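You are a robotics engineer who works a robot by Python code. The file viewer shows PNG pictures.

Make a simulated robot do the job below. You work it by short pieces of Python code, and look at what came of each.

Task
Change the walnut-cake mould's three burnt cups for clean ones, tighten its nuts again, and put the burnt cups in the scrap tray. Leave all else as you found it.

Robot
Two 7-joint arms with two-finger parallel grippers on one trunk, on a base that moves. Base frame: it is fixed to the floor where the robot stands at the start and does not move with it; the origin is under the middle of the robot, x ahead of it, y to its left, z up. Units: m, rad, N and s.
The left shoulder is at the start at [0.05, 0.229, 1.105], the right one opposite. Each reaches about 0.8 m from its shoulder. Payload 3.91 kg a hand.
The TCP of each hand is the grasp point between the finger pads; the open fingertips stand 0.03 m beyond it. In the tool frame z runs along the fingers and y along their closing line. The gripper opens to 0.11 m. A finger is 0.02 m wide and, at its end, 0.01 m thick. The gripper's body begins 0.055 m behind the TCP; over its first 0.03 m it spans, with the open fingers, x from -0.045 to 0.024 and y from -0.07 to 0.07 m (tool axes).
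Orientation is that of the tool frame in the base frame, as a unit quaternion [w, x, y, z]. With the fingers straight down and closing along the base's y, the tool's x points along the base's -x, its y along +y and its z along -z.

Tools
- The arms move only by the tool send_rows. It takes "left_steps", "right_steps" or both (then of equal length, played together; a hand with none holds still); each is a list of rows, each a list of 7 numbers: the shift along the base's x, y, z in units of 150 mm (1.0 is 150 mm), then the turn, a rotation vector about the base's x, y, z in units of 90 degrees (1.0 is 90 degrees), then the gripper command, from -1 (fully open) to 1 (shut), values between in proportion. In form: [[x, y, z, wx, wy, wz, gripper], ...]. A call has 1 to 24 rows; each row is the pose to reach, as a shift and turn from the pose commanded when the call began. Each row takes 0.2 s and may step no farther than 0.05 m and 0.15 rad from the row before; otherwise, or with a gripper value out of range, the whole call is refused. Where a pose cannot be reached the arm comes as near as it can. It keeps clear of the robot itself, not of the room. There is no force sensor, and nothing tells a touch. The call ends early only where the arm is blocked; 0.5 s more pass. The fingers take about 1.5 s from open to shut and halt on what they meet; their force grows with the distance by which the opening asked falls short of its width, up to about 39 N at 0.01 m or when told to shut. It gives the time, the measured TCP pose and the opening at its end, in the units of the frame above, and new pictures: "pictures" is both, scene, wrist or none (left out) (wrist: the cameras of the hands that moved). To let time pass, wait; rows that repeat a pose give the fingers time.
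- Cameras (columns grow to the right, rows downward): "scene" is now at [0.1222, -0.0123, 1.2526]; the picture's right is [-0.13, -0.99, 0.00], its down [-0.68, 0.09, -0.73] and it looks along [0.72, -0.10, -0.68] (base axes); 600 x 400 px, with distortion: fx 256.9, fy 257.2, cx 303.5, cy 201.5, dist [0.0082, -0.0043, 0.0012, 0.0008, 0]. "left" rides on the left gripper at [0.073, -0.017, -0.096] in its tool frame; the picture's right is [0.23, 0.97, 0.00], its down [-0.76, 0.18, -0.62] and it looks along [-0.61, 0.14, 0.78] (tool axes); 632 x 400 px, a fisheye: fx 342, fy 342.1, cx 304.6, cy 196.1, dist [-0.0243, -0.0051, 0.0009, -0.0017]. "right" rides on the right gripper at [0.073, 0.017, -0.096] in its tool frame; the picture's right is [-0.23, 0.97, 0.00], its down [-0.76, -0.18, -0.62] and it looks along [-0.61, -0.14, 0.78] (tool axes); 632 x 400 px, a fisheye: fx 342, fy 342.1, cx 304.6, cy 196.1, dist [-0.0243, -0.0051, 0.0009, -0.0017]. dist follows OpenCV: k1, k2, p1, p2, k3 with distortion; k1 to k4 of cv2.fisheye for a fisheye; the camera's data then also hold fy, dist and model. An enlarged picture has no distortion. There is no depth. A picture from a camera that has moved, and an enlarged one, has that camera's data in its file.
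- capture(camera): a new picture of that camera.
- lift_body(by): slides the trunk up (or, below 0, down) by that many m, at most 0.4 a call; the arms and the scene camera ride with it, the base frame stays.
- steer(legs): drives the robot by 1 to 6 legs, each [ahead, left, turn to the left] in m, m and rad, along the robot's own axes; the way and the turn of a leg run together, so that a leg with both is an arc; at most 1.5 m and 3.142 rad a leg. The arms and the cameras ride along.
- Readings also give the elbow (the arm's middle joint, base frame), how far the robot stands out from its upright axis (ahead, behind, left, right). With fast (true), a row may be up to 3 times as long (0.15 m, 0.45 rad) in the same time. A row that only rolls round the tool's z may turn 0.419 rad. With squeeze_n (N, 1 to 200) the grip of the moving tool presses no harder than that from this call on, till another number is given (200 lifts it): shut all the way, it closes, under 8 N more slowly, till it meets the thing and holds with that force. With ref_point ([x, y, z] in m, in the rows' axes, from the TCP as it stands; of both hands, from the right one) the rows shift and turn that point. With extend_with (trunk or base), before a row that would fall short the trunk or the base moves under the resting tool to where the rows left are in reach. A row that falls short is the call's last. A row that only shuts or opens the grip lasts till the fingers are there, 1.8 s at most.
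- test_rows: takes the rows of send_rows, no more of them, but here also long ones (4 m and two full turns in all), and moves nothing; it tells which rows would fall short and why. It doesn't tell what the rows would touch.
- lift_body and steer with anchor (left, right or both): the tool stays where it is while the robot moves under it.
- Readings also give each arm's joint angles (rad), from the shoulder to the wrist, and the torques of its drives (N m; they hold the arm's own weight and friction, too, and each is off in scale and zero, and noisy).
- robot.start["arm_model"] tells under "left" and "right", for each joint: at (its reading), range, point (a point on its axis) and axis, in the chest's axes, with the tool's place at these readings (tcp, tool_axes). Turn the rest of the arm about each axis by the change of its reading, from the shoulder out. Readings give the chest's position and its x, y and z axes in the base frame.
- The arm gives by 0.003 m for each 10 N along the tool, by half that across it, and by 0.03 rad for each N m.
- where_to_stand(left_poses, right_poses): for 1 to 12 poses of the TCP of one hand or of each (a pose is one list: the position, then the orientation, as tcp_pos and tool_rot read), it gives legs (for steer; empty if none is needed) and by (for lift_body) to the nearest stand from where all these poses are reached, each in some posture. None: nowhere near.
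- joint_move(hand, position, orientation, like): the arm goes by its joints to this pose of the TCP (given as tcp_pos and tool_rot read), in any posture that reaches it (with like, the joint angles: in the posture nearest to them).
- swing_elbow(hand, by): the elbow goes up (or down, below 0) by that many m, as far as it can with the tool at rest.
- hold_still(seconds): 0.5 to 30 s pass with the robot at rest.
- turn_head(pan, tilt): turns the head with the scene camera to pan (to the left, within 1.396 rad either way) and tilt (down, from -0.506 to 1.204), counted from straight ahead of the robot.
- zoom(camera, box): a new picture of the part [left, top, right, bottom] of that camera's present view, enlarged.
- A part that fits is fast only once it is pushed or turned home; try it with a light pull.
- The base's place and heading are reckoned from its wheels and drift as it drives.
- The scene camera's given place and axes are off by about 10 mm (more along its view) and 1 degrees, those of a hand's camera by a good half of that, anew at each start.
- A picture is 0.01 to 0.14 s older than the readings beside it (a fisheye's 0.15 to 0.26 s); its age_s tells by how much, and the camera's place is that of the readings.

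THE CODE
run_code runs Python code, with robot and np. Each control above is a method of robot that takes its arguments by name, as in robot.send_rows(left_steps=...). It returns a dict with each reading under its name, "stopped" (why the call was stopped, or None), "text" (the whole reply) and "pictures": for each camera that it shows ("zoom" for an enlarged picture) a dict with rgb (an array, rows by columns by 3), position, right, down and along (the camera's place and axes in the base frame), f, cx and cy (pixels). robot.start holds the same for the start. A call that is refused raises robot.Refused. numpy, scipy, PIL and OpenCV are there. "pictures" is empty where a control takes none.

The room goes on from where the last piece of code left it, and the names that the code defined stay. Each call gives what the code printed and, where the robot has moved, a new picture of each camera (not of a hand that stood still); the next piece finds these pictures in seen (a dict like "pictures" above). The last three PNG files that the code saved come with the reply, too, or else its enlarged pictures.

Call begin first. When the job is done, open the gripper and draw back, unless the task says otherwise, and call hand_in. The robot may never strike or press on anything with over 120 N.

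Request:
begin()

```text
The code runs in /workdir/runs/start0.
clock: 0.0
left_tcp_pos: [0.4919, 0.1647, 1.0491]
left_tool_rot: [0.001, 0.001, 1.0, 0.0]
left_width: 0.1099
left_joint angles: [1.761, 0.609, -1.422, 1.539, -1.417, 1.831, -2.178]
left_joint torques: [15.33, -2.36, 5.78, -1.29, 0.04, -0.26, 0.16]
left_elbow: [0.3079, 0.3875, 1.1565]
right_tcp_pos: [0.5056, -0.2773, 0.978]
right_tool_rot: [-0.001, 0.0, 1.0, 0.0]
right_width: 0.11
right_joint angles: [1.517, 0.85, -1.292, 1.557, -1.611, 1.808, -2.443]
right_joint torques: [12.99, 0.24, 7.08, 0.5, 0.07, 0.13, 0.06]
right_elbow: [0.2683, -0.4506, 1.0992]
trunk travel left (down, up): [-0.325, 0.178]
robot x, y, heading: [0.001, -0.0007, 0.003]
stands out: [0.553, 0.295, 0.457, 0.518]
chest position: [-0.0002, -0.0006, 1.1041]
chest axes: [[1.0, 0.0, 0.0], [0.0, 1.0, 0.0], [0.0, 0.0, 1.0]]
head pan, tilt: [-0.133, 0.754]
at 0 s; pictures: scene, right, left
```

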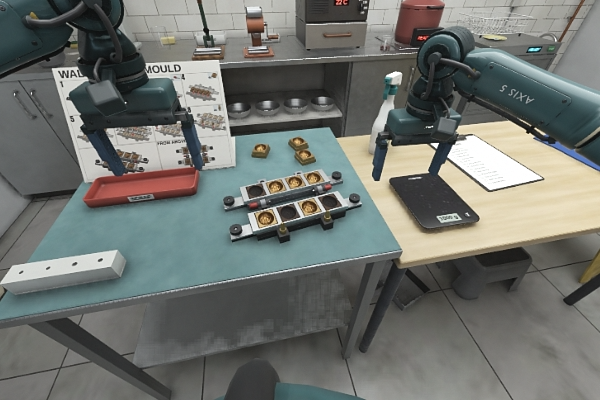

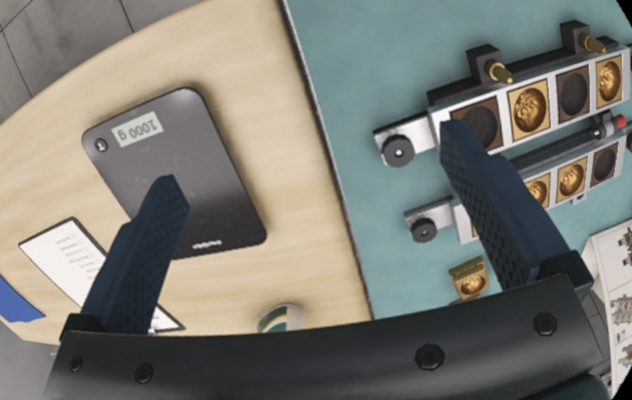

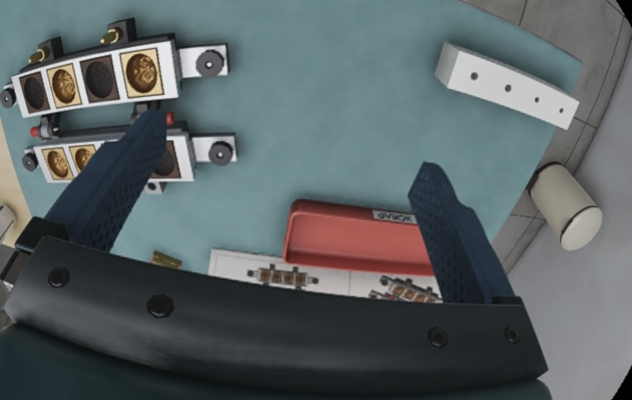

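```python
print(robot.start.keys())
for k,v in robot.start['pictures'].items(): print(k, {a:b for a,b in v.items() if a!='rgb'})
r=robot.zoom(camera='scene', box=[210,130,380,250])
r=robot.zoom(camera='scene', box=[50,55,240,185])
print(r['text'])
```

```text
dict_keys(['stopped', 'text', 'clock', 'left_tcp_pos', 'left_tool_rot', 'left_width', 'left_joint angles', 'left_joint torques', 'left_elbow', 'right_tcp_pos', 'right_tool_rot', 'right_width', 'right_joint angles', 'right_joint torques', 'right_elbow', 'trunk travel left (down, up)', 'robot x, y, heading', 'stands out', 'chest position', 'chest axes', 'head pan, tilt', 'pictures', 'arm_model'])
scene {'position': array([ 0.1222, -0.0123,  1.2526]), 'right': array([-0.1321, -0.9912,  0.    ]), 'down': array([-0.6785,  0.0904, -0.729 ]), 'along': array([ 0.7227, -0.0963, -0.6845]), 'f': 256.9, 'cx': 303.5, 'cy': 201.5, 'fy': 257.2, 'dist': array([ 0.0082, -0.0043,  0.0012,  0.0008,  0.    ]), 'model': 'radial', 'age_s': 0.032}
right {'position': array([ 0.4333, -0.2609,  1.0747]), 'right': array([0.2279, 0.9737, 0.    ]), 'down': array([ 0.7618, -0.1784,  0.6227]), 'along': array([ 0.6063, -0.1418, -0.7824]), 'f': 342.0, 'cx': 304.6, 'cy': 196.1, 'fy': 342.1, 'dist': array([-0.0243, -0.0051,  0.0009, -0.0017]), 'model': 'fisheye', 'age_s': 0.187}
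left {'position': array([0.4196, 0.1467, 1.1445]), 'right': array([-2.272e-01,  9.739e-01, -9.000e-04]), 'down': array([0.7616, 0.1782, 0.623 ]), 'along': array([ 0.607 ,  0.1409, -0.7821]), 'f': 342.0, 'cx': 304.6, 'cy': 196.1, 'fy': 342.1, 'dist': array([-0.0243, -0.0051,  0.0009, -0.0017]), 'model': 'fisheye', 'age_s': 0.211}
3.04 times; it has an f, cx and cy of its own
at 0 s; pictures: 002_zoom.png, 003_zoom.png
```

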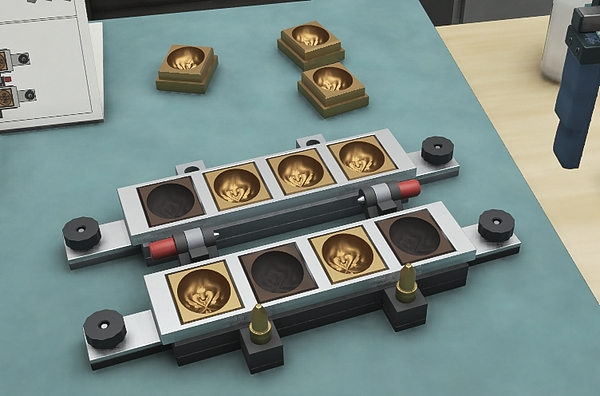

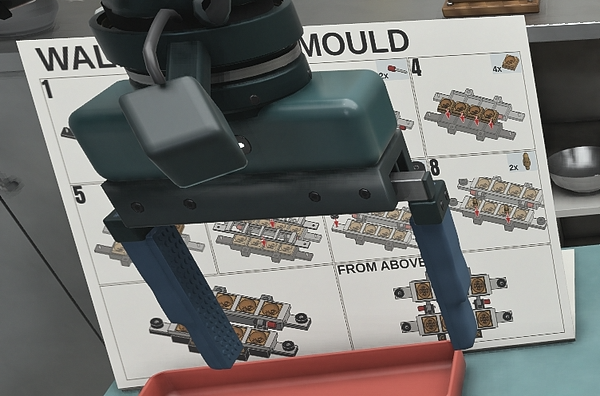

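```python
import cv2
from scipy.spatial.transform import Rotation as R
from PIL import Image
def q2R(q): return R.from_quat([q[1],q[2],q[3],q[0]])
def R2q(r):
    x,y,z,w=r.as_quat(); return [w,x,y,z]
S={'last':robot.start}
cmd={h:{'p':np.array(robot.start[h+'_tcp_pos'],float),'R':q2R(robot.start[h+'_tool_rot']),'g':-1.0} for h in('left','right')}
def gw(w): return float(np.clip(1-2*w/0.11,-1,1))
def rows_for(h,p=None,Rm=None,g=None,step=0.04,astep=0.13,n=None):
    c=cmd[h]
    p=c['p'] if p is None else np.array(p,float)
    Rm=c['R'] if Rm is None else Rm
    g=c['g'] if g is None else g
    d=p-c['p']; rv=(Rm*c['R'].inv()).as_rotvec()
    if n is None: n=max(1,int(np.ceil(np.linalg.norm(d)/step)),int(np.ceil(np.linalg.norm(rv)/astep)))
    return [list(d*(i/n)/0.15)+list(rv*(i/n)/(np.pi/2))+[g] for i in range(1,n+1)],p,Rm,g
def mv(h,p=None,Rm=None,g=None,step=0.04,astep=0.13,pics='none',verbose=True,**kw):
    c=cmd[h]
    p=c['p'].copy() if p is None else np.array(p,float)
    Rm=c['R'] if Rm is None else Rm
    g=c['g'] if g is None else g
    d=p-c['p']; rv=(Rm*c['R'].inv()).as_rotvec()
    n=max(1,int(np.ceil(np.linalg.norm(d)/step)),int(np.ceil(np.linalg.norm(rv)/astep)))
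    k=int(np.ceil(n/24)); p0=c['p'].copy(); R0=c['R']
    for j in range(1,k+1):
        pj=p0+d*j/k; Rj=R.from_rotvec(rv*j/k)*R0
        rows,_,_,_=rows_for(h,pj,Rj,g,n=int(np.ceil(n/k)))
        args={h+'_steps':[[float(x) for x in r] for r in rows]}
        if pics!='none' and j==k: args['pictures']=pics
        r=robot.send_rows(**args,**kw)
        c['p']=pj; c['R']=Rj; c['g']=g; S['last']=r
        if r['stopped']:
            print('STOPPED',r['stopped']); print(r['text']); 
            c['p']=np.array(r[h+'_tcp_pos']); c['R']=q2R(r[h+'_tool_rot'])
            break
    if verbose:
        e=np.array(r[h+'_tcp_pos'])-c['p']; ea=(q2R(r[h+'_tool_rot'])*c['R'].inv()).as_rotvec()
        print(h,'t',r['clock'],'pos',r[h+'_tcp_pos'],'err mm',np.round(e*1000,1),'aerr deg',np.round(np.degrees(ea),1),'w',r[h+'_width'])
    return r
r=mv('left',cmd['left']['p']+[-0.10,0.28,0.08])
print(r['text'])
r=robot.zoom(camera='scene', box=[50,55,240,185])
r=robot.zoom(camera='scene', box=[50,65,150,135])
r=robot.zoom(camera='scene', box=[135,60,235,130])
```

```text
left t 2.1 pos [0.3928, 0.4438, 1.1281] err mm [ 0.9 -0.9 -1. ] aerr deg [-0.2  0.1  0.1] w 0.1099
clock: 2.1
left_tcp_pos: [0.3928, 0.4438, 1.1281]
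left_tool_rot: [0.0, 0.0, 1.0, -0.002]
left_width: 0.1099
left_joint angles: [2.386, 1.258, -1.902, 1.588, -1.307, 2.011, -2.793]
left_joint torques: [9.03, -9.57, 5.38, -1.66, -0.02, -0.15, 0.21]
left_elbow: [0.1348, 0.5183, 1.1832]
right_tcp_pos: [0.5056, -0.2774, 0.978]
right_tool_rot: [-0.001, 0.0, 1.0, 0.0]
right_width: 0.11
right_joint angles: [1.515, 0.852, -1.293, 1.559, -1.611, 1.806, -2.443]
right_joint torques: [12.97, 0.83, 6.81, 0.59, 0.02, 0.11, 0.08]
right_elbow: [0.2683, -0.4506, 1.0992]
left joints allow a turn about the tool's z of: [0.175, -5.76]
trunk travel left (down, up): [-0.325, 0.178]
robot x, y, heading: [0.001, -0.0007, 0.003]
stands out: [0.553, 0.295, 0.578, 0.518]
chest position: [0.0009, -0.0005, 1.106]
chest axes: [[1.0, -0.0001, -0.0001], [0.0001, 1.0, 0.0001], [0.0001, -0.0001, 1.0]]
head pan, tilt: [-0.133, 0.754]
at 2 s; pictures: scene, left, 005_zoom.png, 006_zoom.png, 007_zoom.png
```

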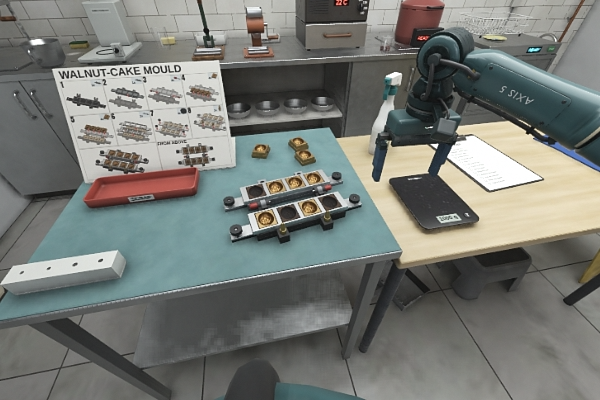

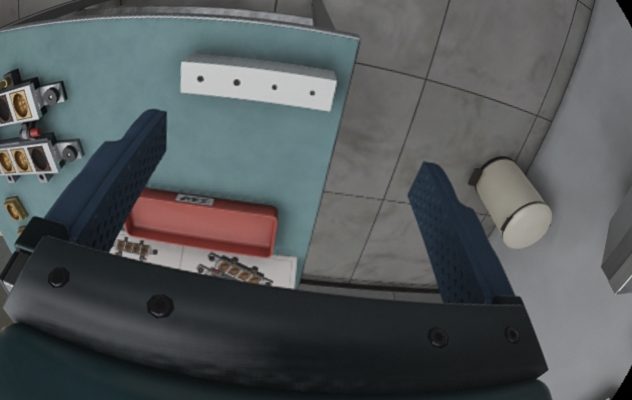

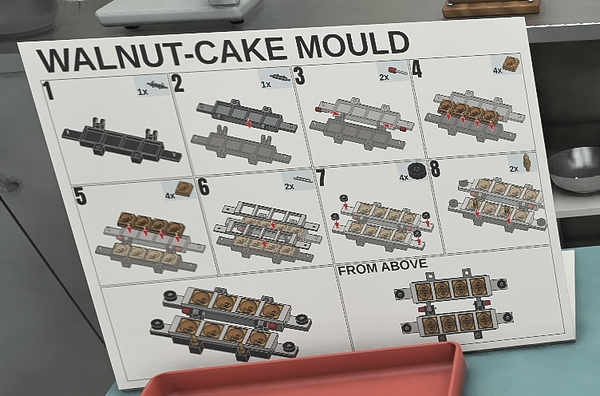

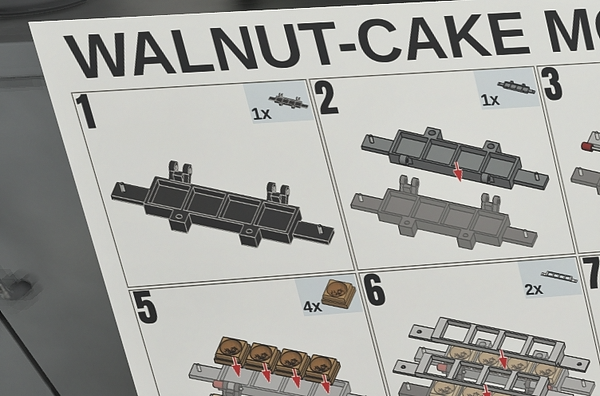

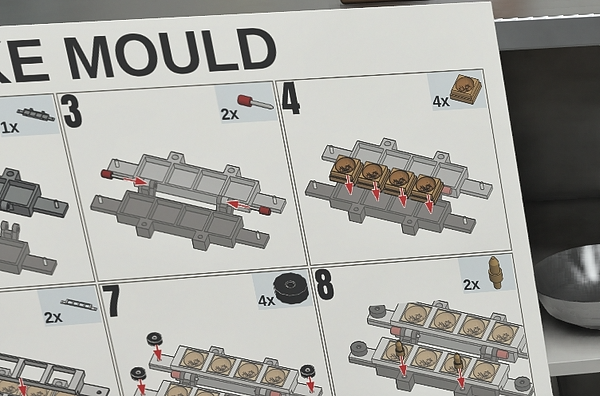

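```python
r=robot.zoom(camera='scene', box=[65,108,165,175])
r=robot.zoom(camera='scene', box=[140,102,240,169])
r=robot.zoom(camera='scene', box=[0,230,135,310])
```

```text
at 2 s; pictures: 009_zoom.png, 010_zoom.png, 011_zoom.png
```

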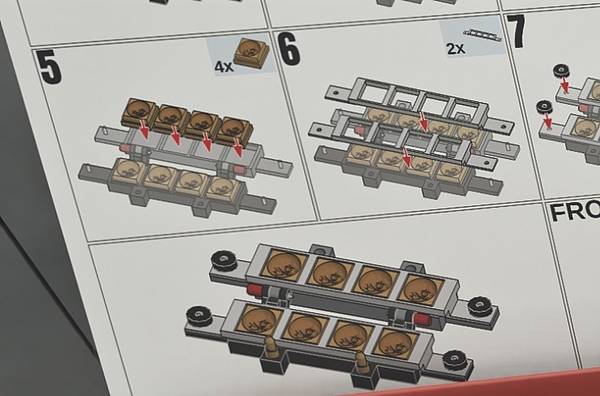

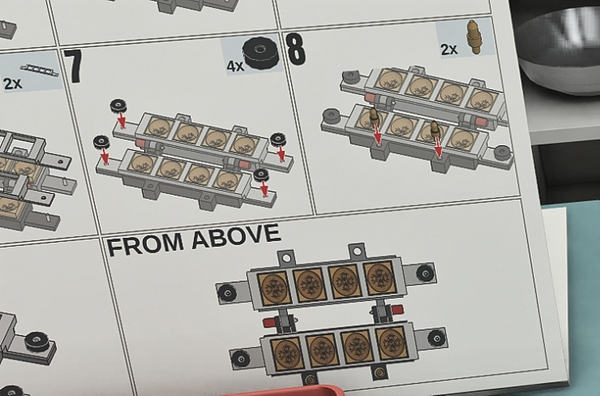

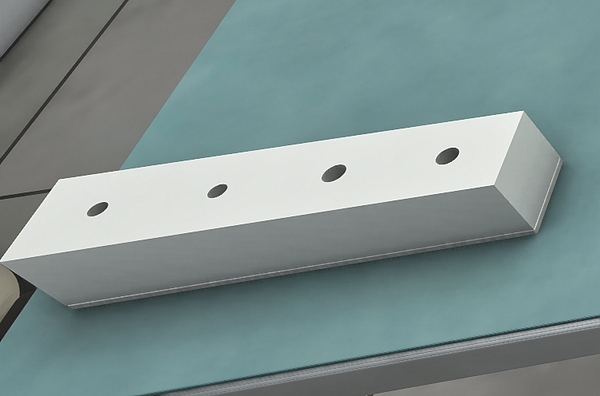

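```python
def ray(c,u,v):
    fx=c['f']; fy=c.get('fy',fx) 
    K=np.array([[fx,0,c['cx']],[0,fy,c['cy']],[0,0,1.]])
    pt=np.array([[[u,v]]],float)
    m=c.get('model',None)
    if m=='fisheye': n=cv2.fisheye.undistortPoints(pt,K,np.array(c['dist'],float))[0,0]
    elif m=='radial': n=cv2.undistortPoints(pt,K,np.array(c['dist'],float))[0,0]
    else: n=np.array([(u-c['cx'])/fx,(v-c['cy'])/fy])
    d=n[0]*np.array(c['right'])+n[1]*np.array(c['down'])+np.array(c['along'])
    return np.array(c['position'],float),d/np.linalg.norm(d)
def proj(c,P):
    P=np.atleast_2d(P).astype(float)-c['position']
    X=np.stack([P@c['right'],P@c['down'],P@c['along']],1)
    fx=c['f']; fy=c.get('fy',fx); m=c.get('model',None)
    if m=='fisheye':
        rr=np.hypot(X[:,0],X[:,1]); th=np.arctan2(rr,X[:,2]); k=c['dist']
        td=th*(1+k[0]*th**2+k[1]*th**4+k[2]*th**6+k[3]*th**8)
        s=td/np.maximum(rr,1e-12); x=X[:,0]*s; y=X[:,1]*s
    else:
        x=X[:,0]/X[:,2]; y=X[:,1]/X[:,2]
        if m=='radial':
            k=c['dist']; r2=x*x+y*y; f=1+k[0]*r2+k[1]*r2**2+k[4]*r2**3
            x,y=x*f+2*k[2]*x*y+k[3]*(r2+2*x*x), y*f+k[2]*(r2+2*y*y)+2*k[3]*x*y
    return np.stack([fx*x+c['cx'],fy*y+c['cy']],1)
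def tri(obs):
    A=np.zeros((3,3)); b=np.zeros(3); rs=[]
    for c,u,v in obs:
        o,d=ray(c,u,v); M=np.eye(3)-np.outer(d,d); A+=M; b+=M@o; rs.append((o,M))
    P=np.linalg.solve(A,b)
    return P,[round(float(np.linalg.norm(M@(P-o)))*1000,1) for o,M in rs]
def onz(c,u,v,z):
    o,d=ray(c,u,v); return o+d*(z-o[2])/d[2]
p0=robot.start['pictures']
print(tri([(p0['scene'],236,228.5),(p0['left'],209,63)]))
print(tri([(p0['scene'],228.5,199.5),(p0['left'],220.5,154)]))
print(tri([(p0['scene'],354.5,197),(p0['right'],398,152),(p0['left'],7,98)]))
print(tri([(p0['scene'],337,174.5),(p0['right'],423,231),(p0['left'],29,161)]))
print({k:v for k,v in r['pictures']['zoom'].items() if k!='rgb'})
print(robot.start['arm_model'])
```

```text
(array([0.52384675, 0.08130355, 0.81637652]), [9.1, 9.1])
(array([0.6258311 , 0.10569348, 0.81739053]), [10.6, 10.6])
(array([ 0.59362308, -0.21317831,  0.82027467]), [13.1, 6.2, 8.2])
(array([ 0.69317984, -0.19115184,  0.82180453]), [15.1, 9.0, 7.2])
{'position': array([ 0.1223, -0.0125,  1.2539]), 'right': array([-1.321e-01, -9.912e-01, -1.000e-04]), 'down': array([-0.6785,  0.0905, -0.729 ]), 'along': array([ 0.7226, -0.0963, -0.6845]), 'f': 1138.8, 'cx': 1344.8, 'cy': -103.3, 'age_s': 0.037}
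{'left': {'at': [1.76191, 0.60947, -1.42262, 1.53973, -1.41703, 1.83085, -2.17869], 'range': [[-1.15192, 2.96706], [-0.40143, 2.56563], [-2.56563, 2.56563], [0.03491, 2.51327], [-2.86234, 2.86234], [-2.00713, 2.00713], [-3.00197, 3.00197]], 'point': [[0.05, 0.1646, 0.0], [0.05, 0.229, 0.0], [0.1249, 0.2822, 0.0145], [0.3101, 0.3902, 0.0533], [0.3789, 0.3261, 0.081], [0.4916, 0.1643, 0.1335], [0.4916, 0.1643, 0.0785]], 'axis': [[0.0, -1.0, 0.0], [-0.1899, 0.0, 0.9818], [-0.805, -0.5724, -0.1557], [0.2708, -0.1211, -0.955], [-0.5525, 0.7928, -0.2572], [0.8205, 0.5717, -0.0001], [0.0, 0.0001, 1.0]], 'slides': [False, False, False, False, False, False, False], 'tcp': [0.4916, 0.1643, -0.0565], 'tool_axes': [[-1.0, -0.0007, 0.0], [-0.0007, 1.0, -0.0001], [0.0, -0.0001, -1.0]]}, 'right': {'at': [1.51704, 0.8505, -1.29224, 1.55718, -1.61059, 1.80816, -2.44381], 'range': [[-1.15192, 2.96706], [-0.40143, 2.56563], [-2.56563, 2.56563], [0.03491, 2.51327], [-2.86234, 2.86234], [-2.00713, 2.00713], [-3.00197, 3.00197]], 'point': [[0.05, -0.1646, 0.0], [0.05, -0.229, 0.0], [0.1113, -0.2989, -0.0033], [0.2689, -0.4493, -0.0063], [0.3534, -0.4046, 0.0155], [0.5055, -0.2774, 0.0635], [0.5055, -0.2774, 0.0085]], 'axis': [[0.0, -1.0, 0.0], [-0.0538, 0.0, -0.9986], [0.6586, -0.7516, -0.0355], [-0.1547, -0.1813, 0.9712], [0.7453, 0.6239, 0.2352], [-0.6419, 0.7668, 0.0], [0.0001, 0.0001, -1.0]], 'slides': [False, False, False, False, False, False, False], 'tcp': [0.5055, -0.2773, -0.1265], 'tool_axes': [[-1.0, 0.0008, -0.0001], [0.0008, 1.0, 0.0001], [0.0001, 0.0001, -1.0]]}}
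at 2 s; pictures: none, as the robot has not moved
```

```python
sc=seen['scene']
for n,(u,v,z) in dict(nr=(401,252,.785),fr=(330,128,.785),nl=(0,321,.785),mid=(200,286,.785),cup1=(261,148,.80),cup2=(297.5,141,.80),cup3=(304,154,.80),tray1=(84,200,.81),tray2=(197,185,.81),tray3=(199,168,.81),tray4=(97,178,.81),bl=(85,182,.785),br=(235,166,.785),blk=(112,266,.82),spray=(378,152,.785),shelf1=(133,364,.25),shelf2=(345,322,.25),leg=(348,357,0),base=(255,360,0.3)).items():
    print(n,np.round(onz(sc,u,v,z),3))
print(tri([(p0['scene'],112,266),(p0['left'],457,52),(seen['left'],181,63)]))
r=robot.turn_head(pan=0.0,tilt=1.2)
print(r['text'])
```

```text
nr [ 0.428 -0.27   0.785]
fr [ 1.011 -0.233  0.785]
nl [0.382 0.5   0.785]
mid [0.403 0.156 0.785]
cup1 [0.877 0.029 0.8  ]
cup2 [ 0.906 -0.096  0.8  ]
cup3 [ 0.822 -0.107  0.8  ]
tray1 [0.671 0.477 0.81 ]
tray2 [0.694 0.202 0.81 ]
tray3 [0.774 0.21  0.81 ]
tray4 [0.763 0.484 0.81 ]
bl [0.784 0.538 0.785]
br [0.806 0.112 0.785]
blk [0.449 0.32  0.82 ]
spray [ 0.824 -0.358  0.785]
shelf1 [0.46  0.529 0.25 ]
shelf2 [ 0.499 -0.222  0.25 ]
leg [ 0.448 -0.25   0.   ]
base [0.402 0.111 0.3  ]
(array([0.45012649, 0.30798734, 0.83174288]), [10.4, 3.0, 7.8])
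clock: 3.4
left_tcp_pos: [0.3924, 0.4427, 1.1267]
left_tool_rot: [0.0, 0.0, 1.0, 0.001]
left_width: 0.1099
left_joint angles: [2.384, 1.257, -1.899, 1.593, -1.309, 2.012, -2.787]
left_joint torques: [9.44, -9.28, 5.27, -1.59, 0.03, -0.24, 0.15]
left_elbow: [0.1348, 0.5183, 1.1832]
right_tcp_pos: [0.5056, -0.2774, 0.978]
right_tool_rot: [-0.001, 0.001, 1.0, 0.0]
right_width: 0.11
right_joint angles: [1.515, 0.852, -1.293, 1.559, -1.611, 1.806, -2.443]
right_joint torques: [13.01, 0.45, 6.75, 0.54, 0.04, 0.11, 0.08]
right_elbow: [0.2683, -0.4506, 1.0992]
trunk travel left (down, up): [-0.325, 0.178]
robot x, y, heading: [0.001, -0.0007, 0.003]
stands out: [0.553, 0.295, 0.578, 0.518]
chest position: [0.0008, -0.0004, 1.1059]
chest axes: [[1.0, 0.0, 0.0], [0.0, 1.0, 0.0], [0.0, 0.0, 1.0]]
head pan, tilt: [0.0, 1.201]
at 3 s; pictures: scene
```

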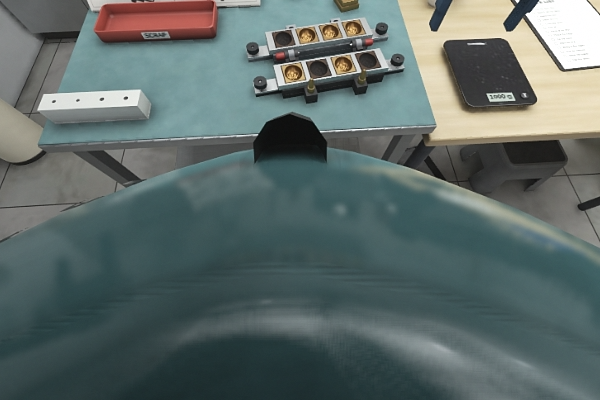

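```python
def Rdown(yaw_deg): return R.from_euler('z',yaw_deg,degrees=True)*q2R([0,0,1,0])
def pose(p,yaw): return [float(x) for x in list(p)+R2q(Rdown(yaw))]
L=[pose([0.524,0.081,0.84],13),pose([0.626,0.106,0.84],13),pose([0.877,0.03,0.83],0),pose([0.73,0.3,0.9],0)]
Rr=[pose([0.594,-0.213,0.84],13),pose([0.693,-0.19,0.84],13),pose([0.906,-0.096,0.83],0),pose([0.82,-0.107,0.83],0)]
print(robot.where_to_stand(left_poses=L,right_poses=Rr)['text'])
r=robot.turn_head(pan=0.0,tilt=0.85)
r=mv('left',[0.36,0.40,1.127],R.from_euler('y',45,degrees=True)*R.from_euler('x',-20,degrees=True)*Rdown(0))
print(r['text'])
```

```text
legs: None
by: None
left t 5.9 pos [0.376, 0.421, 1.127] err mm [16. 21.  0.] aerr deg [ 10.  -23.2  -3.8] w 0.1099
clock: 5.9
left_tcp_pos: [0.376, 0.421, 1.127]
left_tool_rot: [-0.184, -0.035, 0.979, -0.079]
left_width: 0.1099
left_joint angles: [2.662, 0.99, -2.55, 1.391, -0.829, 2.014, -2.847]
left_joint torques: [9.94, -10.35, 5.05, -2.55, 0.22, -0.05, 0.22]
left_elbow: [0.1481, 0.4815, 1.2551]
left hand out of reach, approached as far as the arm can: row 4 (row 4: joint 3, 6 at its end (1 is at the shoulder); short by 0.005 m and 0.087 rad)
right_tcp_pos: [0.5056, -0.2771, 0.9779]
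right_tool_rot: [-0.001, 0.0, 1.0, 0.0]
right_width: 0.11
right_joint angles: [1.517, 0.85, -1.293, 1.559, -1.611, 1.806, -2.443]
right_joint torques: [12.84, 0.94, 7.39, 0.62, 0.02, 0.13, 0.06]
right_elbow: [0.2683, -0.4506, 1.0992]
left joints allow a turn about the tool's z of: [0.0, -5.76]
trunk travel left (down, up): [-0.325, 0.178]
robot x, y, heading: [0.001, -0.0007, 0.003]
stands out: [0.554, 0.295, 0.55, 0.518]
chest position: [-0.0003, 0.0001, 1.105]
chest axes: [[1.0, 0.0001, -0.0001], [-0.0001, 1.0, -0.0001], [0.0001, 0.0001, 1.0]]
head pan, tilt: [0.0, 0.85]
at 6 s; pictures: scene, left
```

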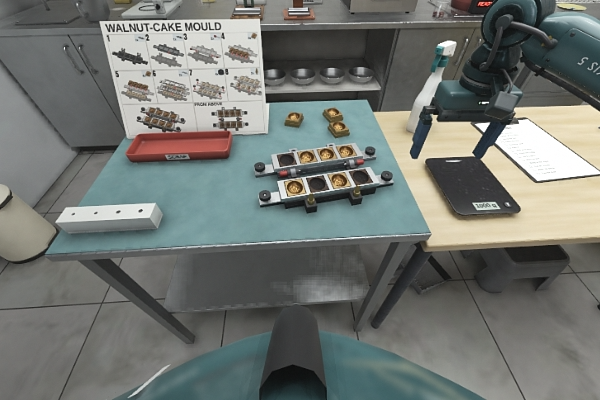

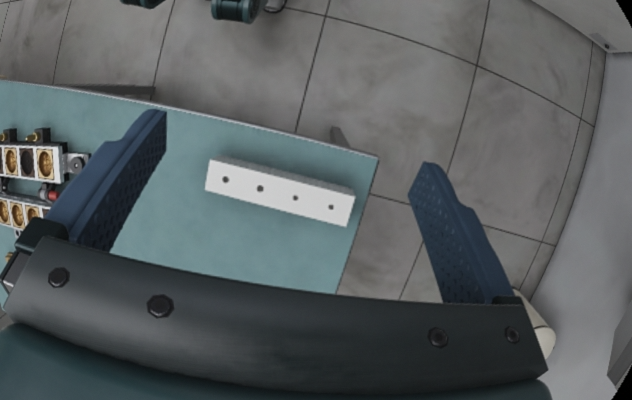

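```python
def resync(h):
    r=S['last']; cmd[h]['p']=np.array(r[h+'_tcp_pos'],float); cmd[h]['R']=q2R(r[h+'_tool_rot'])
def mv(h,p=None,Rm=None,g=None,step=0.04,astep=0.13,pics='none',verbose=True,**kw):
    c=cmd[h]
    p=c['p'].copy() if p is None else np.array(p,float)
    Rm=c['R'] if Rm is None else Rm
    g=c['g'] if g is None else g
    d=p-c['p']; rv=(Rm*c['R'].inv()).as_rotvec()
    n=max(1,int(np.ceil(np.linalg.norm(d)/step)),int(np.ceil(np.linalg.norm(rv)/astep)))
    k=int(np.ceil(n/24)); p0=c['p'].copy(); R0=c['R']; S['bad']=False
    for j in range(1,k+1):
        pj=p0+d*j/k; Rj=R.from_rotvec(rv*j/k)*R0
        rows,_,_,_=rows_for(h,pj,Rj,g,n=int(np.ceil(n/k)))
        args={h+'_steps':[[float(x) for x in r] for r in rows]}
        if pics!='none' and j==k: args['pictures']=pics
        r=robot.send_rows(**args,**kw)
        c['p']=pj; c['R']=Rj; c['g']=g; S['last']=r
        if r['stopped'] or 'out of reach' in r['text']:
            print('STOPPED',r['stopped']); print(r['text']); resync(h); S['bad']=True
            raise RuntimeError('move fell short')
    if verbose:
        e=np.array(r[h+'_tcp_pos'])-c['p']; ea=(q2R(r[h+'_tool_rot'])*c['R'].inv()).as_rotvec()
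        print(h,'t',r['clock'],'pos',r[h+'_tcp_pos'],'err mm',np.round(e*1000,1),'aerr deg',np.round(np.degrees(ea),1),'w',r[h+'_width'],'j7',r[h+'_joint angles'][6])
    return r
resync('left')
for z in (0,0.1,0.2,0.3): print(z,np.round(onz(seen['left'],235,22,z),3),np.round(onz(seen['left'],145,7,z),3),np.round(onz(seen['left'],130,90,z),3))
for P in L: print('L',np.round(P[:3],2),robot.where_to_stand(left_poses=[P])['text'].replace('\n',' '))
for P in Rr: print('R',np.round(P[:3],2),robot.where_to_stand(right_poses=[P])['text'].replace('\n',' '))
print(robot.where_to_stand(left_poses=L[:2]+L[3:],right_poses=Rr[:2])['text'])
```

```text
0 [0.144 0.012 0.   ] [ 0.149 -0.398  0.   ] [ 0.501 -0.352  0.   ]
0.1 [0.161 0.045 0.1  ] [ 0.164 -0.332  0.1  ] [ 0.488 -0.29   0.1  ]
0.2 [0.177 0.078 0.2  ] [ 0.18  -0.266  0.2  ] [ 0.475 -0.228  0.2  ]
0.3 [0.193 0.11  0.3  ] [ 0.196 -0.201  0.3  ] [ 0.463 -0.166  0.3  ]
L [0.52 0.08 0.84] legs: [[0.0, -0.075, 0.0]] by: 0.0
L [0.63 0.11 0.84] legs: [[0.15, 0.0, 0.0]] by: 0.0
L [0.88 0.03 0.83] legs: [[0.15, 0.0, 0.0], [0.0, 0.0, -1.047]] by: -0.1
L [0.73 0.3  0.9 ] legs: [[0.15, 0.0, 0.0], [0.0, 0.0, -0.262]] by: 0.0
R [ 0.59 -0.21  0.84] legs: [[0.075, 0.0, 0.0]] by: 0.0
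R [ 0.69 -0.19  0.84] legs: [[0.15, 0.0, 0.0], [0.0, 0.0, 0.262]] by: 0.0
R [ 0.91 -0.1   0.83] legs: [[0.15, 0.0, 0.0], [0.0, 0.0, 1.047]] by: -0.1
R [ 0.82 -0.11  0.83] legs: [[0.15, 0.0, 0.0], [0.0, 0.0, 1.047]] by: 0.0
legs: [[0.15, 0.075, 0.0]]
by: 0.0
at 6 s; pictures: scene
```

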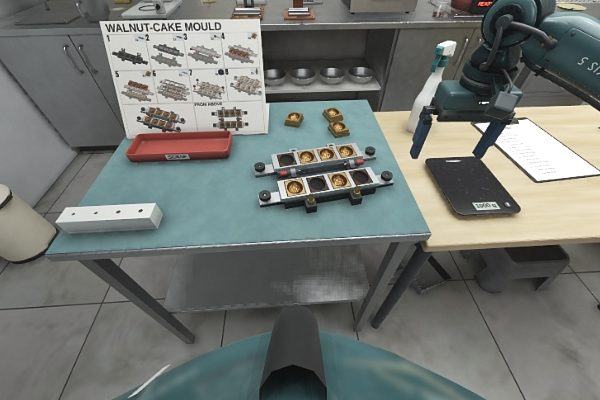

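```python
r=mv('left',[0.42,0.33,1.05],Rdown(20))
r=mv('left',[0.42,0.33,1.05],Rdown(110))
r=mv('left',[0.42,0.33,1.05],Rdown(200))
print(r['text'])
```

```text
left t 7.1 pos [0.4196, 0.3318, 1.0502] err mm [-0.4  1.8  0.2] aerr deg [ 0.2  0.  -0.4] w 0.1099 j7 -2.162
left t 10.0 pos [0.4208, 0.3324, 1.0498] err mm [ 0.8  2.4 -0.2] aerr deg [ 0.2  0.4 -0.2] w 0.1099 j7 -0.593
left t 13.0 pos [0.4206, 0.3323, 1.0486] err mm [ 0.6  2.3 -1.4] aerr deg [-0.5  0.   0. ] w 0.1099 j7 0.981
clock: 13.0
left_tcp_pos: [0.4206, 0.3323, 1.0486]
left_tool_rot: [0.004, 0.985, 0.174, -0.001]
left_width: 0.1099
left_joint angles: [2.386, 1.08, -2.168, 1.812, -1.187, 1.627, 0.981]
left_joint torques: [11.26, -6.89, 5.21, -2.13, -0.04, -0.29, 0.17]
left_elbow: [0.1698, 0.4931, 1.2119]
right_tcp_pos: [0.5057, -0.2773, 0.9781]
right_tool_rot: [-0.001, 0.001, 1.0, 0.0]
right_width: 0.11
right_joint angles: [1.517, 0.85, -1.292, 1.557, -1.611, 1.808, -2.443]
right_joint torques: [12.74, -0.09, 7.07, 0.37, 0.05, 0.14, 0.13]
right_elbow: [0.2683, -0.4506, 1.0992]
left joints allow a turn about the tool's z of: [4.014, -2.094]
trunk travel left (down, up): [-0.325, 0.178]
robot x, y, heading: [0.001, -0.0007, 0.003]
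stands out: [0.553, 0.295, 0.565, 0.518]
chest position: [0.0, 0.0001, 1.1044]
chest axes: [[1.0, 0.0, -0.0001], [0.0, 1.0, 0.0], [0.0001, 0.0, 1.0]]
head pan, tilt: [0.0, 0.85]
at 13 s; pictures: scene, left
```

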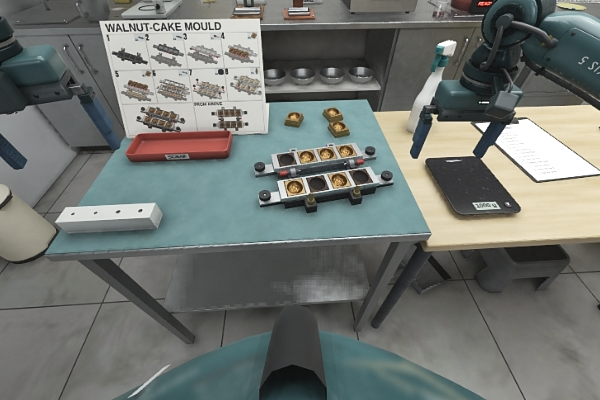

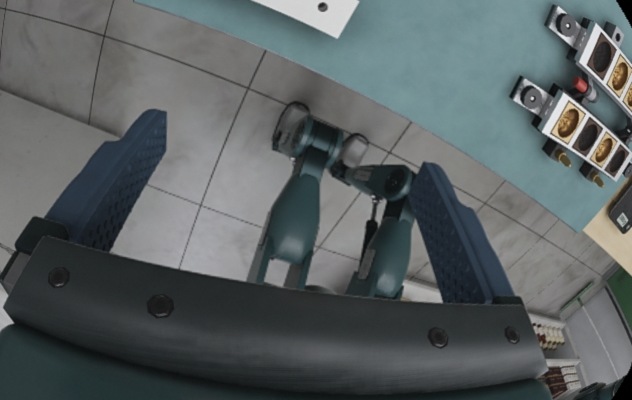

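```python
leg1=seen['left']
r=mv('left',[0.36,0.42,1.0],Rdown(255)*R.from_euler('y',-25,degrees=True))
print(r['text'])
```

```text
left t 15.1 pos [0.3602, 0.4222, 0.9995] err mm [ 0.2  2.2 -0.5] aerr deg [-0.6 -0.1 -0. ] w 0.1099 j7 1.566
clock: 15.1
left_tcp_pos: [0.3602, 0.4222, 0.9995]
left_tool_rot: [0.136, 0.774, 0.593, -0.174]
left_width: 0.1099
left_joint angles: [2.365, 1.494, -2.21, 1.696, -1.047, 1.731, 1.566]
left_joint torques: [7.66, -9.74, 6.02, -0.75, 0.44, -0.33, 0.19]
left_elbow: [0.0861, 0.5377, 1.1246]
right_tcp_pos: [0.5055, -0.2771, 0.9782]
right_tool_rot: [-0.001, 0.001, 1.0, 0.0]
right_width: 0.11
right_joint angles: [1.517, 0.85, -1.292, 1.557, -1.611, 1.808, -2.443]
right_joint torques: [12.78, 0.27, 6.76, 0.12, 0.05, 0.17, 0.09]
right_elbow: [0.2683, -0.4506, 1.0992]
left joints allow a turn about the tool's z of: [4.538, -1.396]
trunk travel left (down, up): [-0.325, 0.178]
robot x, y, heading: [0.001, -0.0007, 0.003]
stands out: [0.553, 0.295, 0.591, 0.518]
chest position: [-0.0002, 0.0004, 1.1044]
chest axes: [[1.0, 0.0, 0.0002], [0.0, 1.0, -0.0004], [-0.0002, 0.0004, 1.0]]
head pan, tilt: [0.0, 0.85]
at 15 s; pictures: scene, left
```

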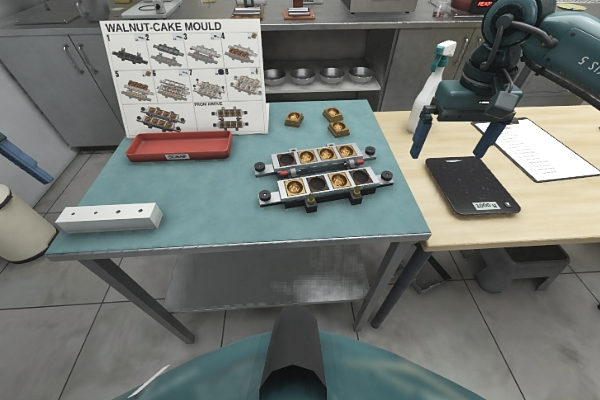

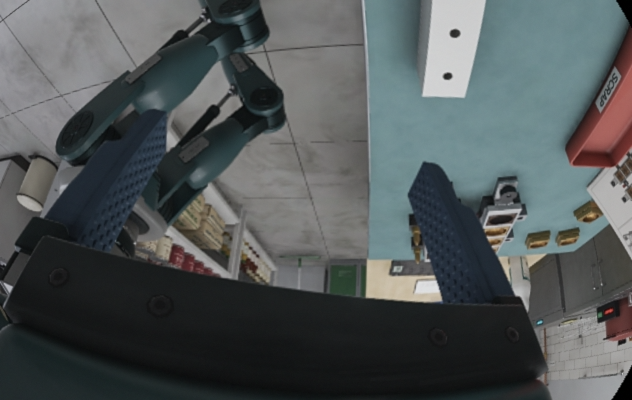

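```python
leg2=seen['left']
print('rknee',tri([(leg1,397,182),(leg2,263,100)]))
print('lknee',tri([(leg1,322,142),(leg2,240,25)]))
print('rknee front',[np.round(onz(leg2,285,105,z),3) for z in (0.35,0.4,0.45,0.5)])
print('edge',[np.round(onz(leg2,u,v,0.785),3) for u,v in ((363,5),(369,150),(370,255))])
print('edge',[np.round(onz(leg1,u,v,0.785),3) for u,v in ((135,1),(400,120),(583,230))])
# chest front
print('chest',[np.round(onz(seen['scene'],295,306,z),3) for z in (1.0,1.05,1.1,1.15,1.2)])
r=mv('left',[0.36,0.42,1.05],Rdown(255)*R.from_euler('y',-45,degrees=True)*R.from_euler('x',15,degrees=True))
```

```text
rknee (array([ 0.17716041, -0.11724594,  0.45210886]), [11.2, 11.2])
lknee (array([0.14859863, 0.09981656, 0.41335747]), [11.0, 11.0])
rknee front [array([ 0.197, -0.258,  0.35 ]), array([ 0.21 , -0.202,  0.4  ]), array([ 0.222, -0.146,  0.45 ]), array([ 0.234, -0.09 ,  0.5  ])]
edge [array([0.387, 0.37 , 0.785]), array([0.412, 0.144, 0.785]), array([ 0.469, -0.331,  0.785])]
edge [array([0.371, 0.515, 0.785]), array([0.402, 0.18 , 0.785]), array([ 0.479, -0.32 ,  0.785])]
chest [array([0.202, 0.008, 1.   ]), array([0.185, 0.007, 1.05 ]), array([0.168, 0.005, 1.1  ]), array([0.15 , 0.003, 1.15 ]), array([0.133, 0.002, 1.2  ])]
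left t 16.4 pos [0.3602, 0.4233, 1.0514] err mm [0.2 3.3 1.4] aerr deg [-0.3  0.  -0. ] w 0.1099 j7 1.375
at 16 s; pictures: scene, left
```

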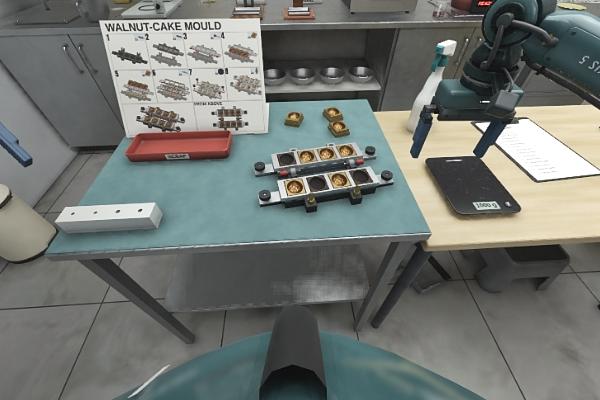

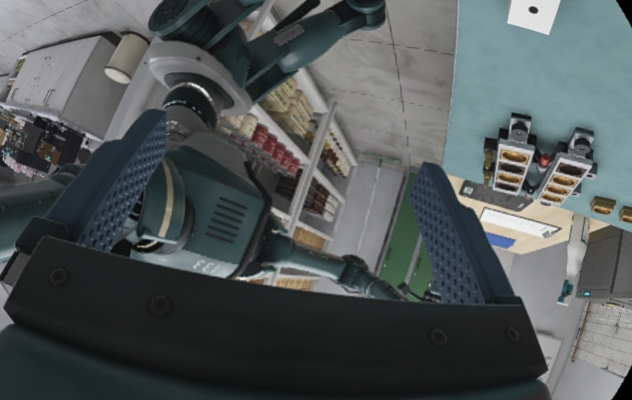

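```python
r=mv('left',[0.42,0.33,1.08],Rdown(180))
r=mv('left',[0.42,0.28,1.08],Rdown(90))
r=mv('left',[0.42,0.28,1.08],Rdown(10))
r=mv('right',[0.42,-0.28,1.08],Rdown(0))
r=robot.steer(legs=[[0.17,-0.06,0.0],[0,0,0.18]])
S['last']=r; resync('left'); resync('right')
print(r['text'])
```

```text
left t 19.1 pos [0.4212, 0.3311, 1.0796] err mm [ 1.2  1.1 -0.4] aerr deg [ 0.1  0.3 -0.3] w 0.1099 j7 0.628
left t 22.0 pos [0.4196, 0.2806, 1.0795] err mm [-0.4  0.6 -0.5] aerr deg [ 0.3 -0.  -0.5] w 0.1099 j7 -0.785
left t 24.6 pos [0.4218, 0.2821, 1.0793] err mm [ 1.8  2.1 -0.7] aerr deg [ 0.  -0.3 -0.1] w 0.1099 j7 -2.154
right t 25.8 pos [0.4188, -0.2789, 1.0818] err mm [-1.2  1.1  1.8] aerr deg [ 0.   0.  -0.1] w 0.11 j7 -2.281
clock: 28.3
left_tcp_pos: [0.536, 0.2921, 1.0789]
left_tool_rot: [0.001, -0.17, 0.985, 0.0]
left_width: 0.1099
left_joint angles: [2.152, 1.005, -1.778, 1.808, -1.206, 1.775, -2.164]
left_joint torques: [11.45, -5.8, 5.41, -2.48, 0.04, -0.21, 0.17]
left_elbow: [0.286, 0.4467, 1.1988]
right_tcp_pos: [0.6323, -0.2612, 1.0824]
right_tool_rot: [0.0, -0.086, 0.996, -0.001]
right_width: 0.11
right_joint angles: [1.932, 1.007, -1.491, 1.81, -1.281, 1.894, -2.283]
right_joint torques: [10.5, -1.64, 6.55, -1.07, 0.08, 0.08, 0.08]
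right_elbow: [0.4675, -0.4924, 1.1685]
trunk travel left (down, up): [-0.324, 0.179]
robot x, y, heading: [0.1716, -0.0549, 0.167]
stands out: [0.468, 0.295, 0.547, 0.544]
chest position: [0.1703, -0.058, 1.1037]
chest axes: [[0.9851, 0.1722, 0.0], [-0.1722, 0.9851, -0.0001], [0.0, 0.0001, 1.0]]
head pan, tilt: [0.0, 0.85]
at 28 s; pictures: scene, right, left
```

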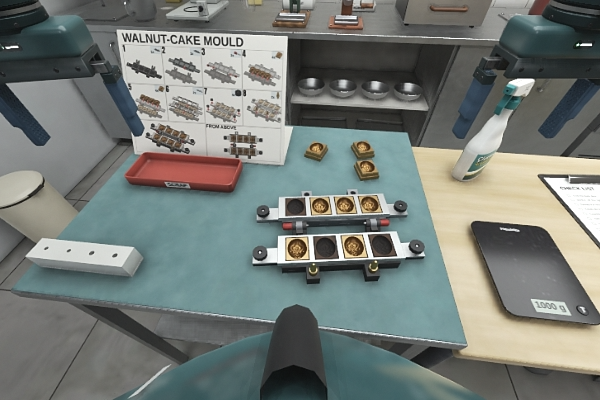

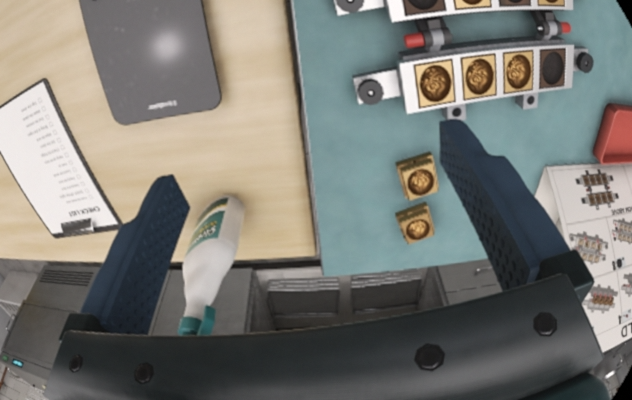

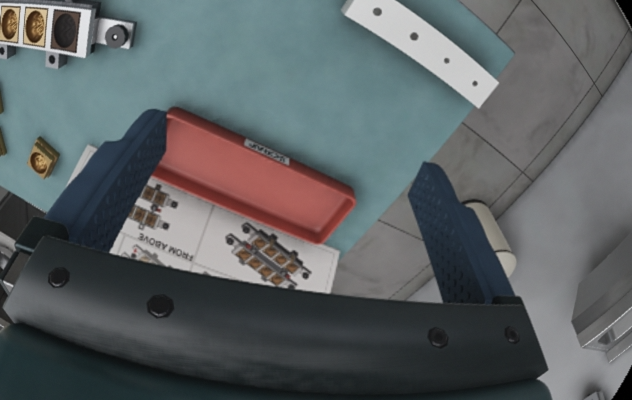

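```python
def test(h,p,Rm):
    c=cmd[h]; d=np.array(p)-c['p']; rv=(Rm*c['R'].inv()).as_rotvec()
    row=[float(x) for x in list(d/0.15)+list(rv/(np.pi/2))+[c['g']]]
    return robot.test_rows(**{h+'_steps':[row]})['text']
for nm,p in dict(cup1=[0.877,0.029,0.83],cup2=[0.906,-0.096,0.83],cup3=[0.822,-0.107,0.83],nut=[0.594,-0.213,0.84],nutf=[0.693,-0.19,0.84]).items():
    for t in (0,-20):
        print(nm,t,test('right',p,R.from_euler('z',13,degrees=True)*R.from_euler('y',t,degrees=True)*Rdown(0)))
r=robot.zoom(camera='scene', box=[245,180,435,295])
r=robot.zoom(camera='scene', box=[295,130,395,190])
r=robot.zoom(camera='scene', box=[210,120,290,170])
```

```text
cup1 0 right hand would fall short: row 1 (row 1: the arm is stretched; short by 0.102 m and 0.017 rad; no clear posture reaches the last pose from here; it does with the base 0.2 m ahead and 0.0 to the left; with extend_with the robot looks for a place from which the rows are in reach)
cup1 -20 right hand would fall short: row 1 (row 1: the arm is stretched; short by 0.029 m and 0.017 rad; no clear posture reaches the last pose from here; it does with the base 0.1 m ahead and 0.0 to the left; it does with the tool turned by [0.122, -0.506, 0.0] rad about the base axes; with extend_with the robot looks for a place from which the rows are in reach)
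cup2 0 right hand would fall short: row 1 (row 1: joint 7 at its end (1 is at the shoulder); short by 0.079 m and 0.0 rad; no clear posture reaches the last pose from here; it does with the base 0.2 m ahead and 0.0 to the left; with extend_with the robot looks for a place from which the rows are in reach)
cup2 -20 every row is in reach
cup3 0 every row is in reach
cup3 -20 every row is in reach
nut 0 every row is in reach
nut -20 every row is in reach
nutf 0 every row is in reach
nutf -20 every row is in reach
at 28 s; pictures: scene, 052_zoom.png, 053_zoom.png, 054_zoom.png
```

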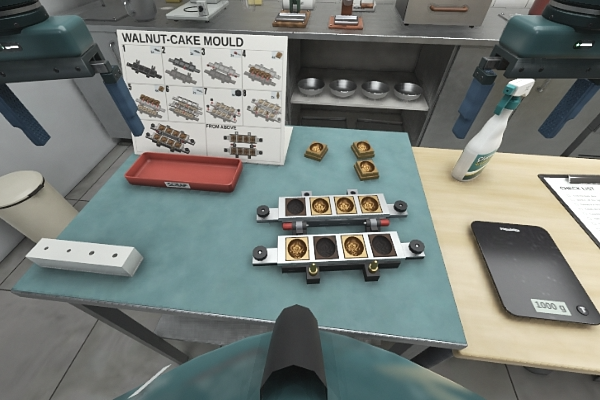

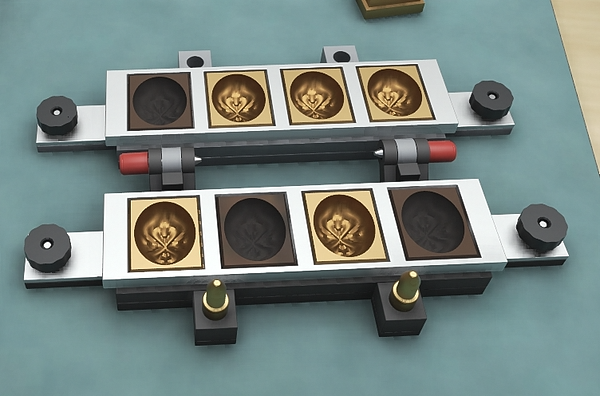

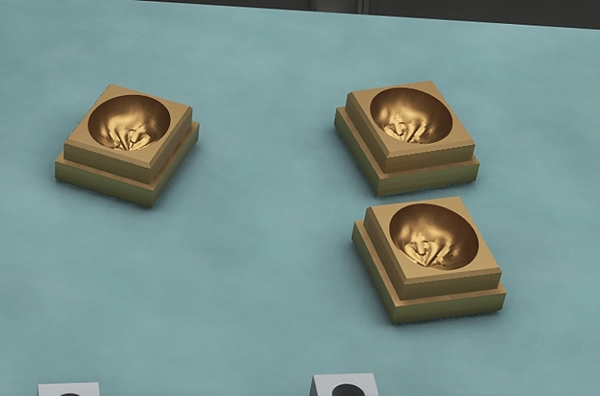

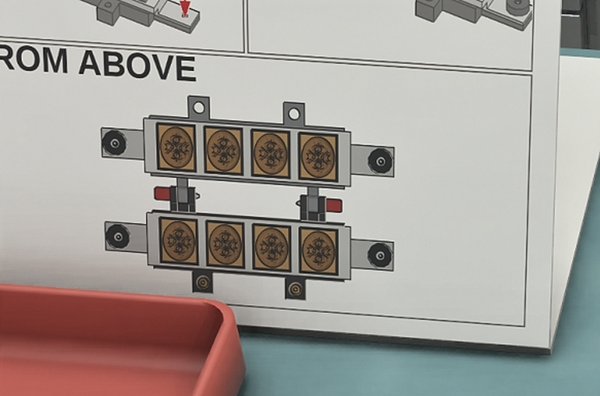

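```python
import pickle
views=[]
def snap(h,store=True):
    r=robot.capture(camera=h)
    c=dict(r['pictures'][h]); c['hand']=h
    L=S['last']
    c['tcp']=np.array(r.get(h+'_tcp_pos',L[h+'_tcp_pos']),float); c['Rt']=q2R(r.get(h+'_tool_rot',L[h+'_tool_rot']))
    if store: views.append(c)
    return c
def zm(h,box):
    r=robot.zoom(camera=h,box=[int(round(b)) for b in box])
    c=dict(r['pictures']['zoom']); c['hand']=h
    if h!='scene':
        L=S['last']; c['tcp']=np.array(L[h+'_tcp_pos'],float); c['Rt']=q2R(L[h+'_tool_rot'])
    return c
r=mv('right',[0.54,-0.09,0.96],Rdown(13))
r=robot.capture(camera='right'); print(r.keys(), r['text'])
c=snap('right')
print({k:v for k,v in c.items() if k!='rgb'})
z=zm('right',[160,60,460,250])
print({k:v for k,v in z.items() if k!='rgb'},z['rgb'].shape)
```

```text
right t 29.9 pos [0.5386, -0.0892, 0.9584] err mm [-1.4  0.8 -1.6] aerr deg [ 0.  -0.1 -0.1] w 0.11 j7 -1.703
dict_keys(['stopped', 'text', 'taken', 'pictures']) taken
{'position': array([ 0.4636, -0.0906,  1.0529]), 'right': array([0.0064, 1.    , 0.002 ]), 'down': array([ 0.7819, -0.0063,  0.6234]), 'along': array([ 0.6234, -0.0025, -0.7819]), 'f': 342.0, 'cx': 304.6, 'cy': 196.1, 'fy': 342.1, 'dist': array([-0.0243, -0.0051,  0.0009, -0.0017]), 'model': 'fisheye', 'age_s': 0.183, 'hand': 'right', 'tcp': array([ 0.5386, -0.0892,  0.9584]), 'Rt': Rotation.from_matrix(array([[-9.74924569e-01, -2.22526712e-01,  1.98684564e-03],
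                            [-2.22526712e-01,  9.74926568e-01,  2.23869932e-04],
                            [-1.98684564e-03, -2.23869932e-04, -9.99998001e-01]]))}
{'position': array([ 0.4636, -0.0906,  1.0529]), 'right': array([0.0064, 1.    , 0.002 ]), 'down': array([ 0.7819, -0.0063,  0.6234]), 'along': array([ 0.6234, -0.0025, -0.7819]), 'f': 626.5, 'cx': 302.4, 'cy': 406.1, 'age_s': 0.183, 'hand': 'right', 'tcp': array([ 0.5386, -0.0892,  0.9584]), 'Rt': Rotation.from_matrix(array([[-9.74924569e-01, -2.22526712e-01,  1.98684564e-03],
                            [-2.22526712e-01,  9.74926568e-01,  2.23869932e-04],
                            [-1.98684564e-03, -2.23869932e-04, -9.99998001e-01]]))} (632, 632, 3)
at 30 s; pictures: scene, right, 059_zoom.png
```

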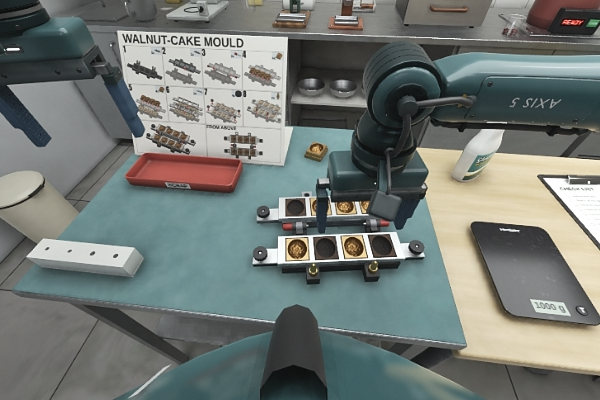

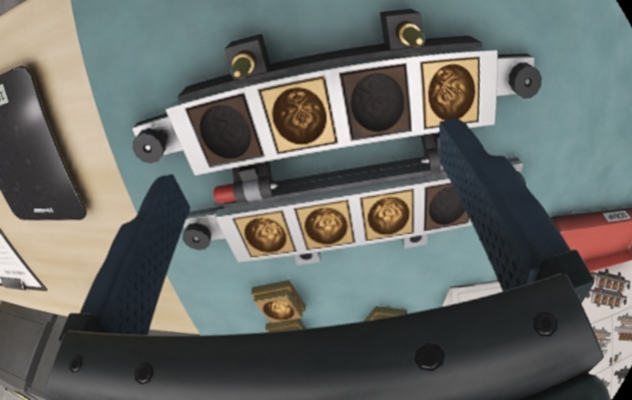

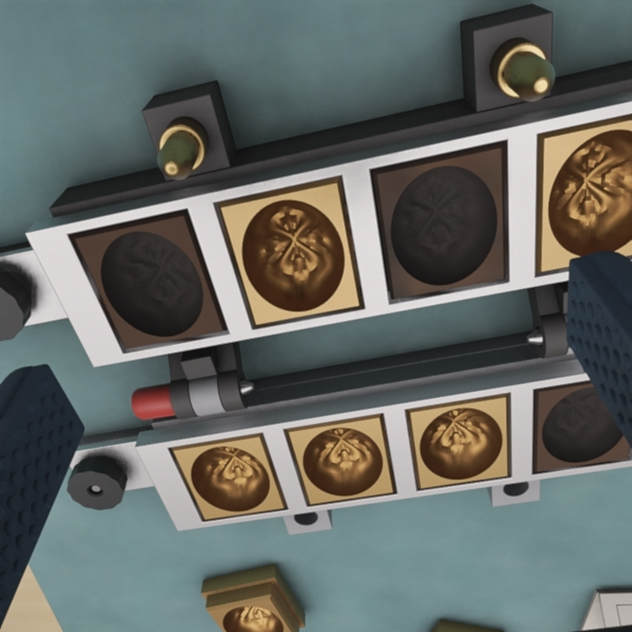

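```python
print(S['last']['text'])
MC=np.array([0.605,-0.055,0.82])
def zoom_at(h,P,half):
    c=snap(h,store=False)
    u,v=proj(c,P)[0]
    u=np.clip(u,half,632-half); v=np.clip(v,min(half,200),400-min(half,200))
    return zm(h,[u-half,v-min(half,200),u+half,v+min(half,200)])
cal={'right':[],'left':[]}
def calview(h,yaw,back=0.07,zt=0.97,tilt=0,off=(0,0)):
    Rm=Rdown(yaw)*R.from_euler('y',tilt,degrees=True)
    fw=R.from_euler('z',yaw,degrees=True).apply([1,0,0])
    p=MC-fw*back+[off[0],off[1],0]; p[2]=zt
    mv(h,p,Rm)
    S['last']=robot.hold_still(seconds=0.6)
    c=snap(h)
    u,v=proj(c,MC)[0]
    z=zm(h,[u-170,max(0,v-150),u+170,min(400,v+150)])
    cal[h].append((c,z))
    return c,z
calview('right',13,0.06,0.97)
calview('right',-40,0.06,0.97)
```

```text
clock: 29.9
left_tcp_pos: [0.5359, 0.292, 1.0791]
left_tool_rot: [0.001, -0.17, 0.985, 0.001]
left_width: 0.1099
left_joint angles: [2.15, 1.005, -1.78, 1.812, -1.208, 1.772, -2.164]
left_joint torques: [11.68, -5.06, 5.41, -2.2, 0.06, -0.31, 0.15]
left_elbow: [0.2916, 0.4479, 1.2036]
right_tcp_pos: [0.5386, -0.0892, 0.9584]
right_tool_rot: [0.001, -0.112, 0.994, 0.0]
right_width: 0.11
right_joint angles: [1.721, 0.616, -1.585, 2.105, -1.429, 1.569, -1.703]
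right_joint torques: [11.1, 0.06, 6.85, -0.47, 0.05, -0.01, 0.02]
right_elbow: [0.5448, -0.3911, 1.1448]
right joints allow a turn about the tool's z of: [5.236, -1.222]
trunk travel left (down, up): [-0.324, 0.179]
robot x, y, heading: [0.1716, -0.0549, 0.167]
stands out: [0.468, 0.295, 0.547, 0.449]
chest position: [0.1699, -0.0588, 1.107]
chest axes: [[0.985, 0.1725, 0.0001], [-0.1725, 0.985, 0.0002], [-0.0001, -0.0002, 1.0]]
head pan, tilt: [0.0, 0.85]
right t 30.6 pos [0.5432, -0.0688, 0.9687] err mm [-3.3 -0.3 -1.3] aerr deg [ 0.1 -0.1 -0.1] w 0.11 j7 -1.709
right t 33.1 pos [0.558, -0.0149, 0.9677] err mm [-1.   1.5 -2.3] aerr deg [-0.2  0.1  0. ] w 0.11 j7 -0.799
at 34 s; pictures: scene, right, 064_zoom.png, 068_zoom.png
```

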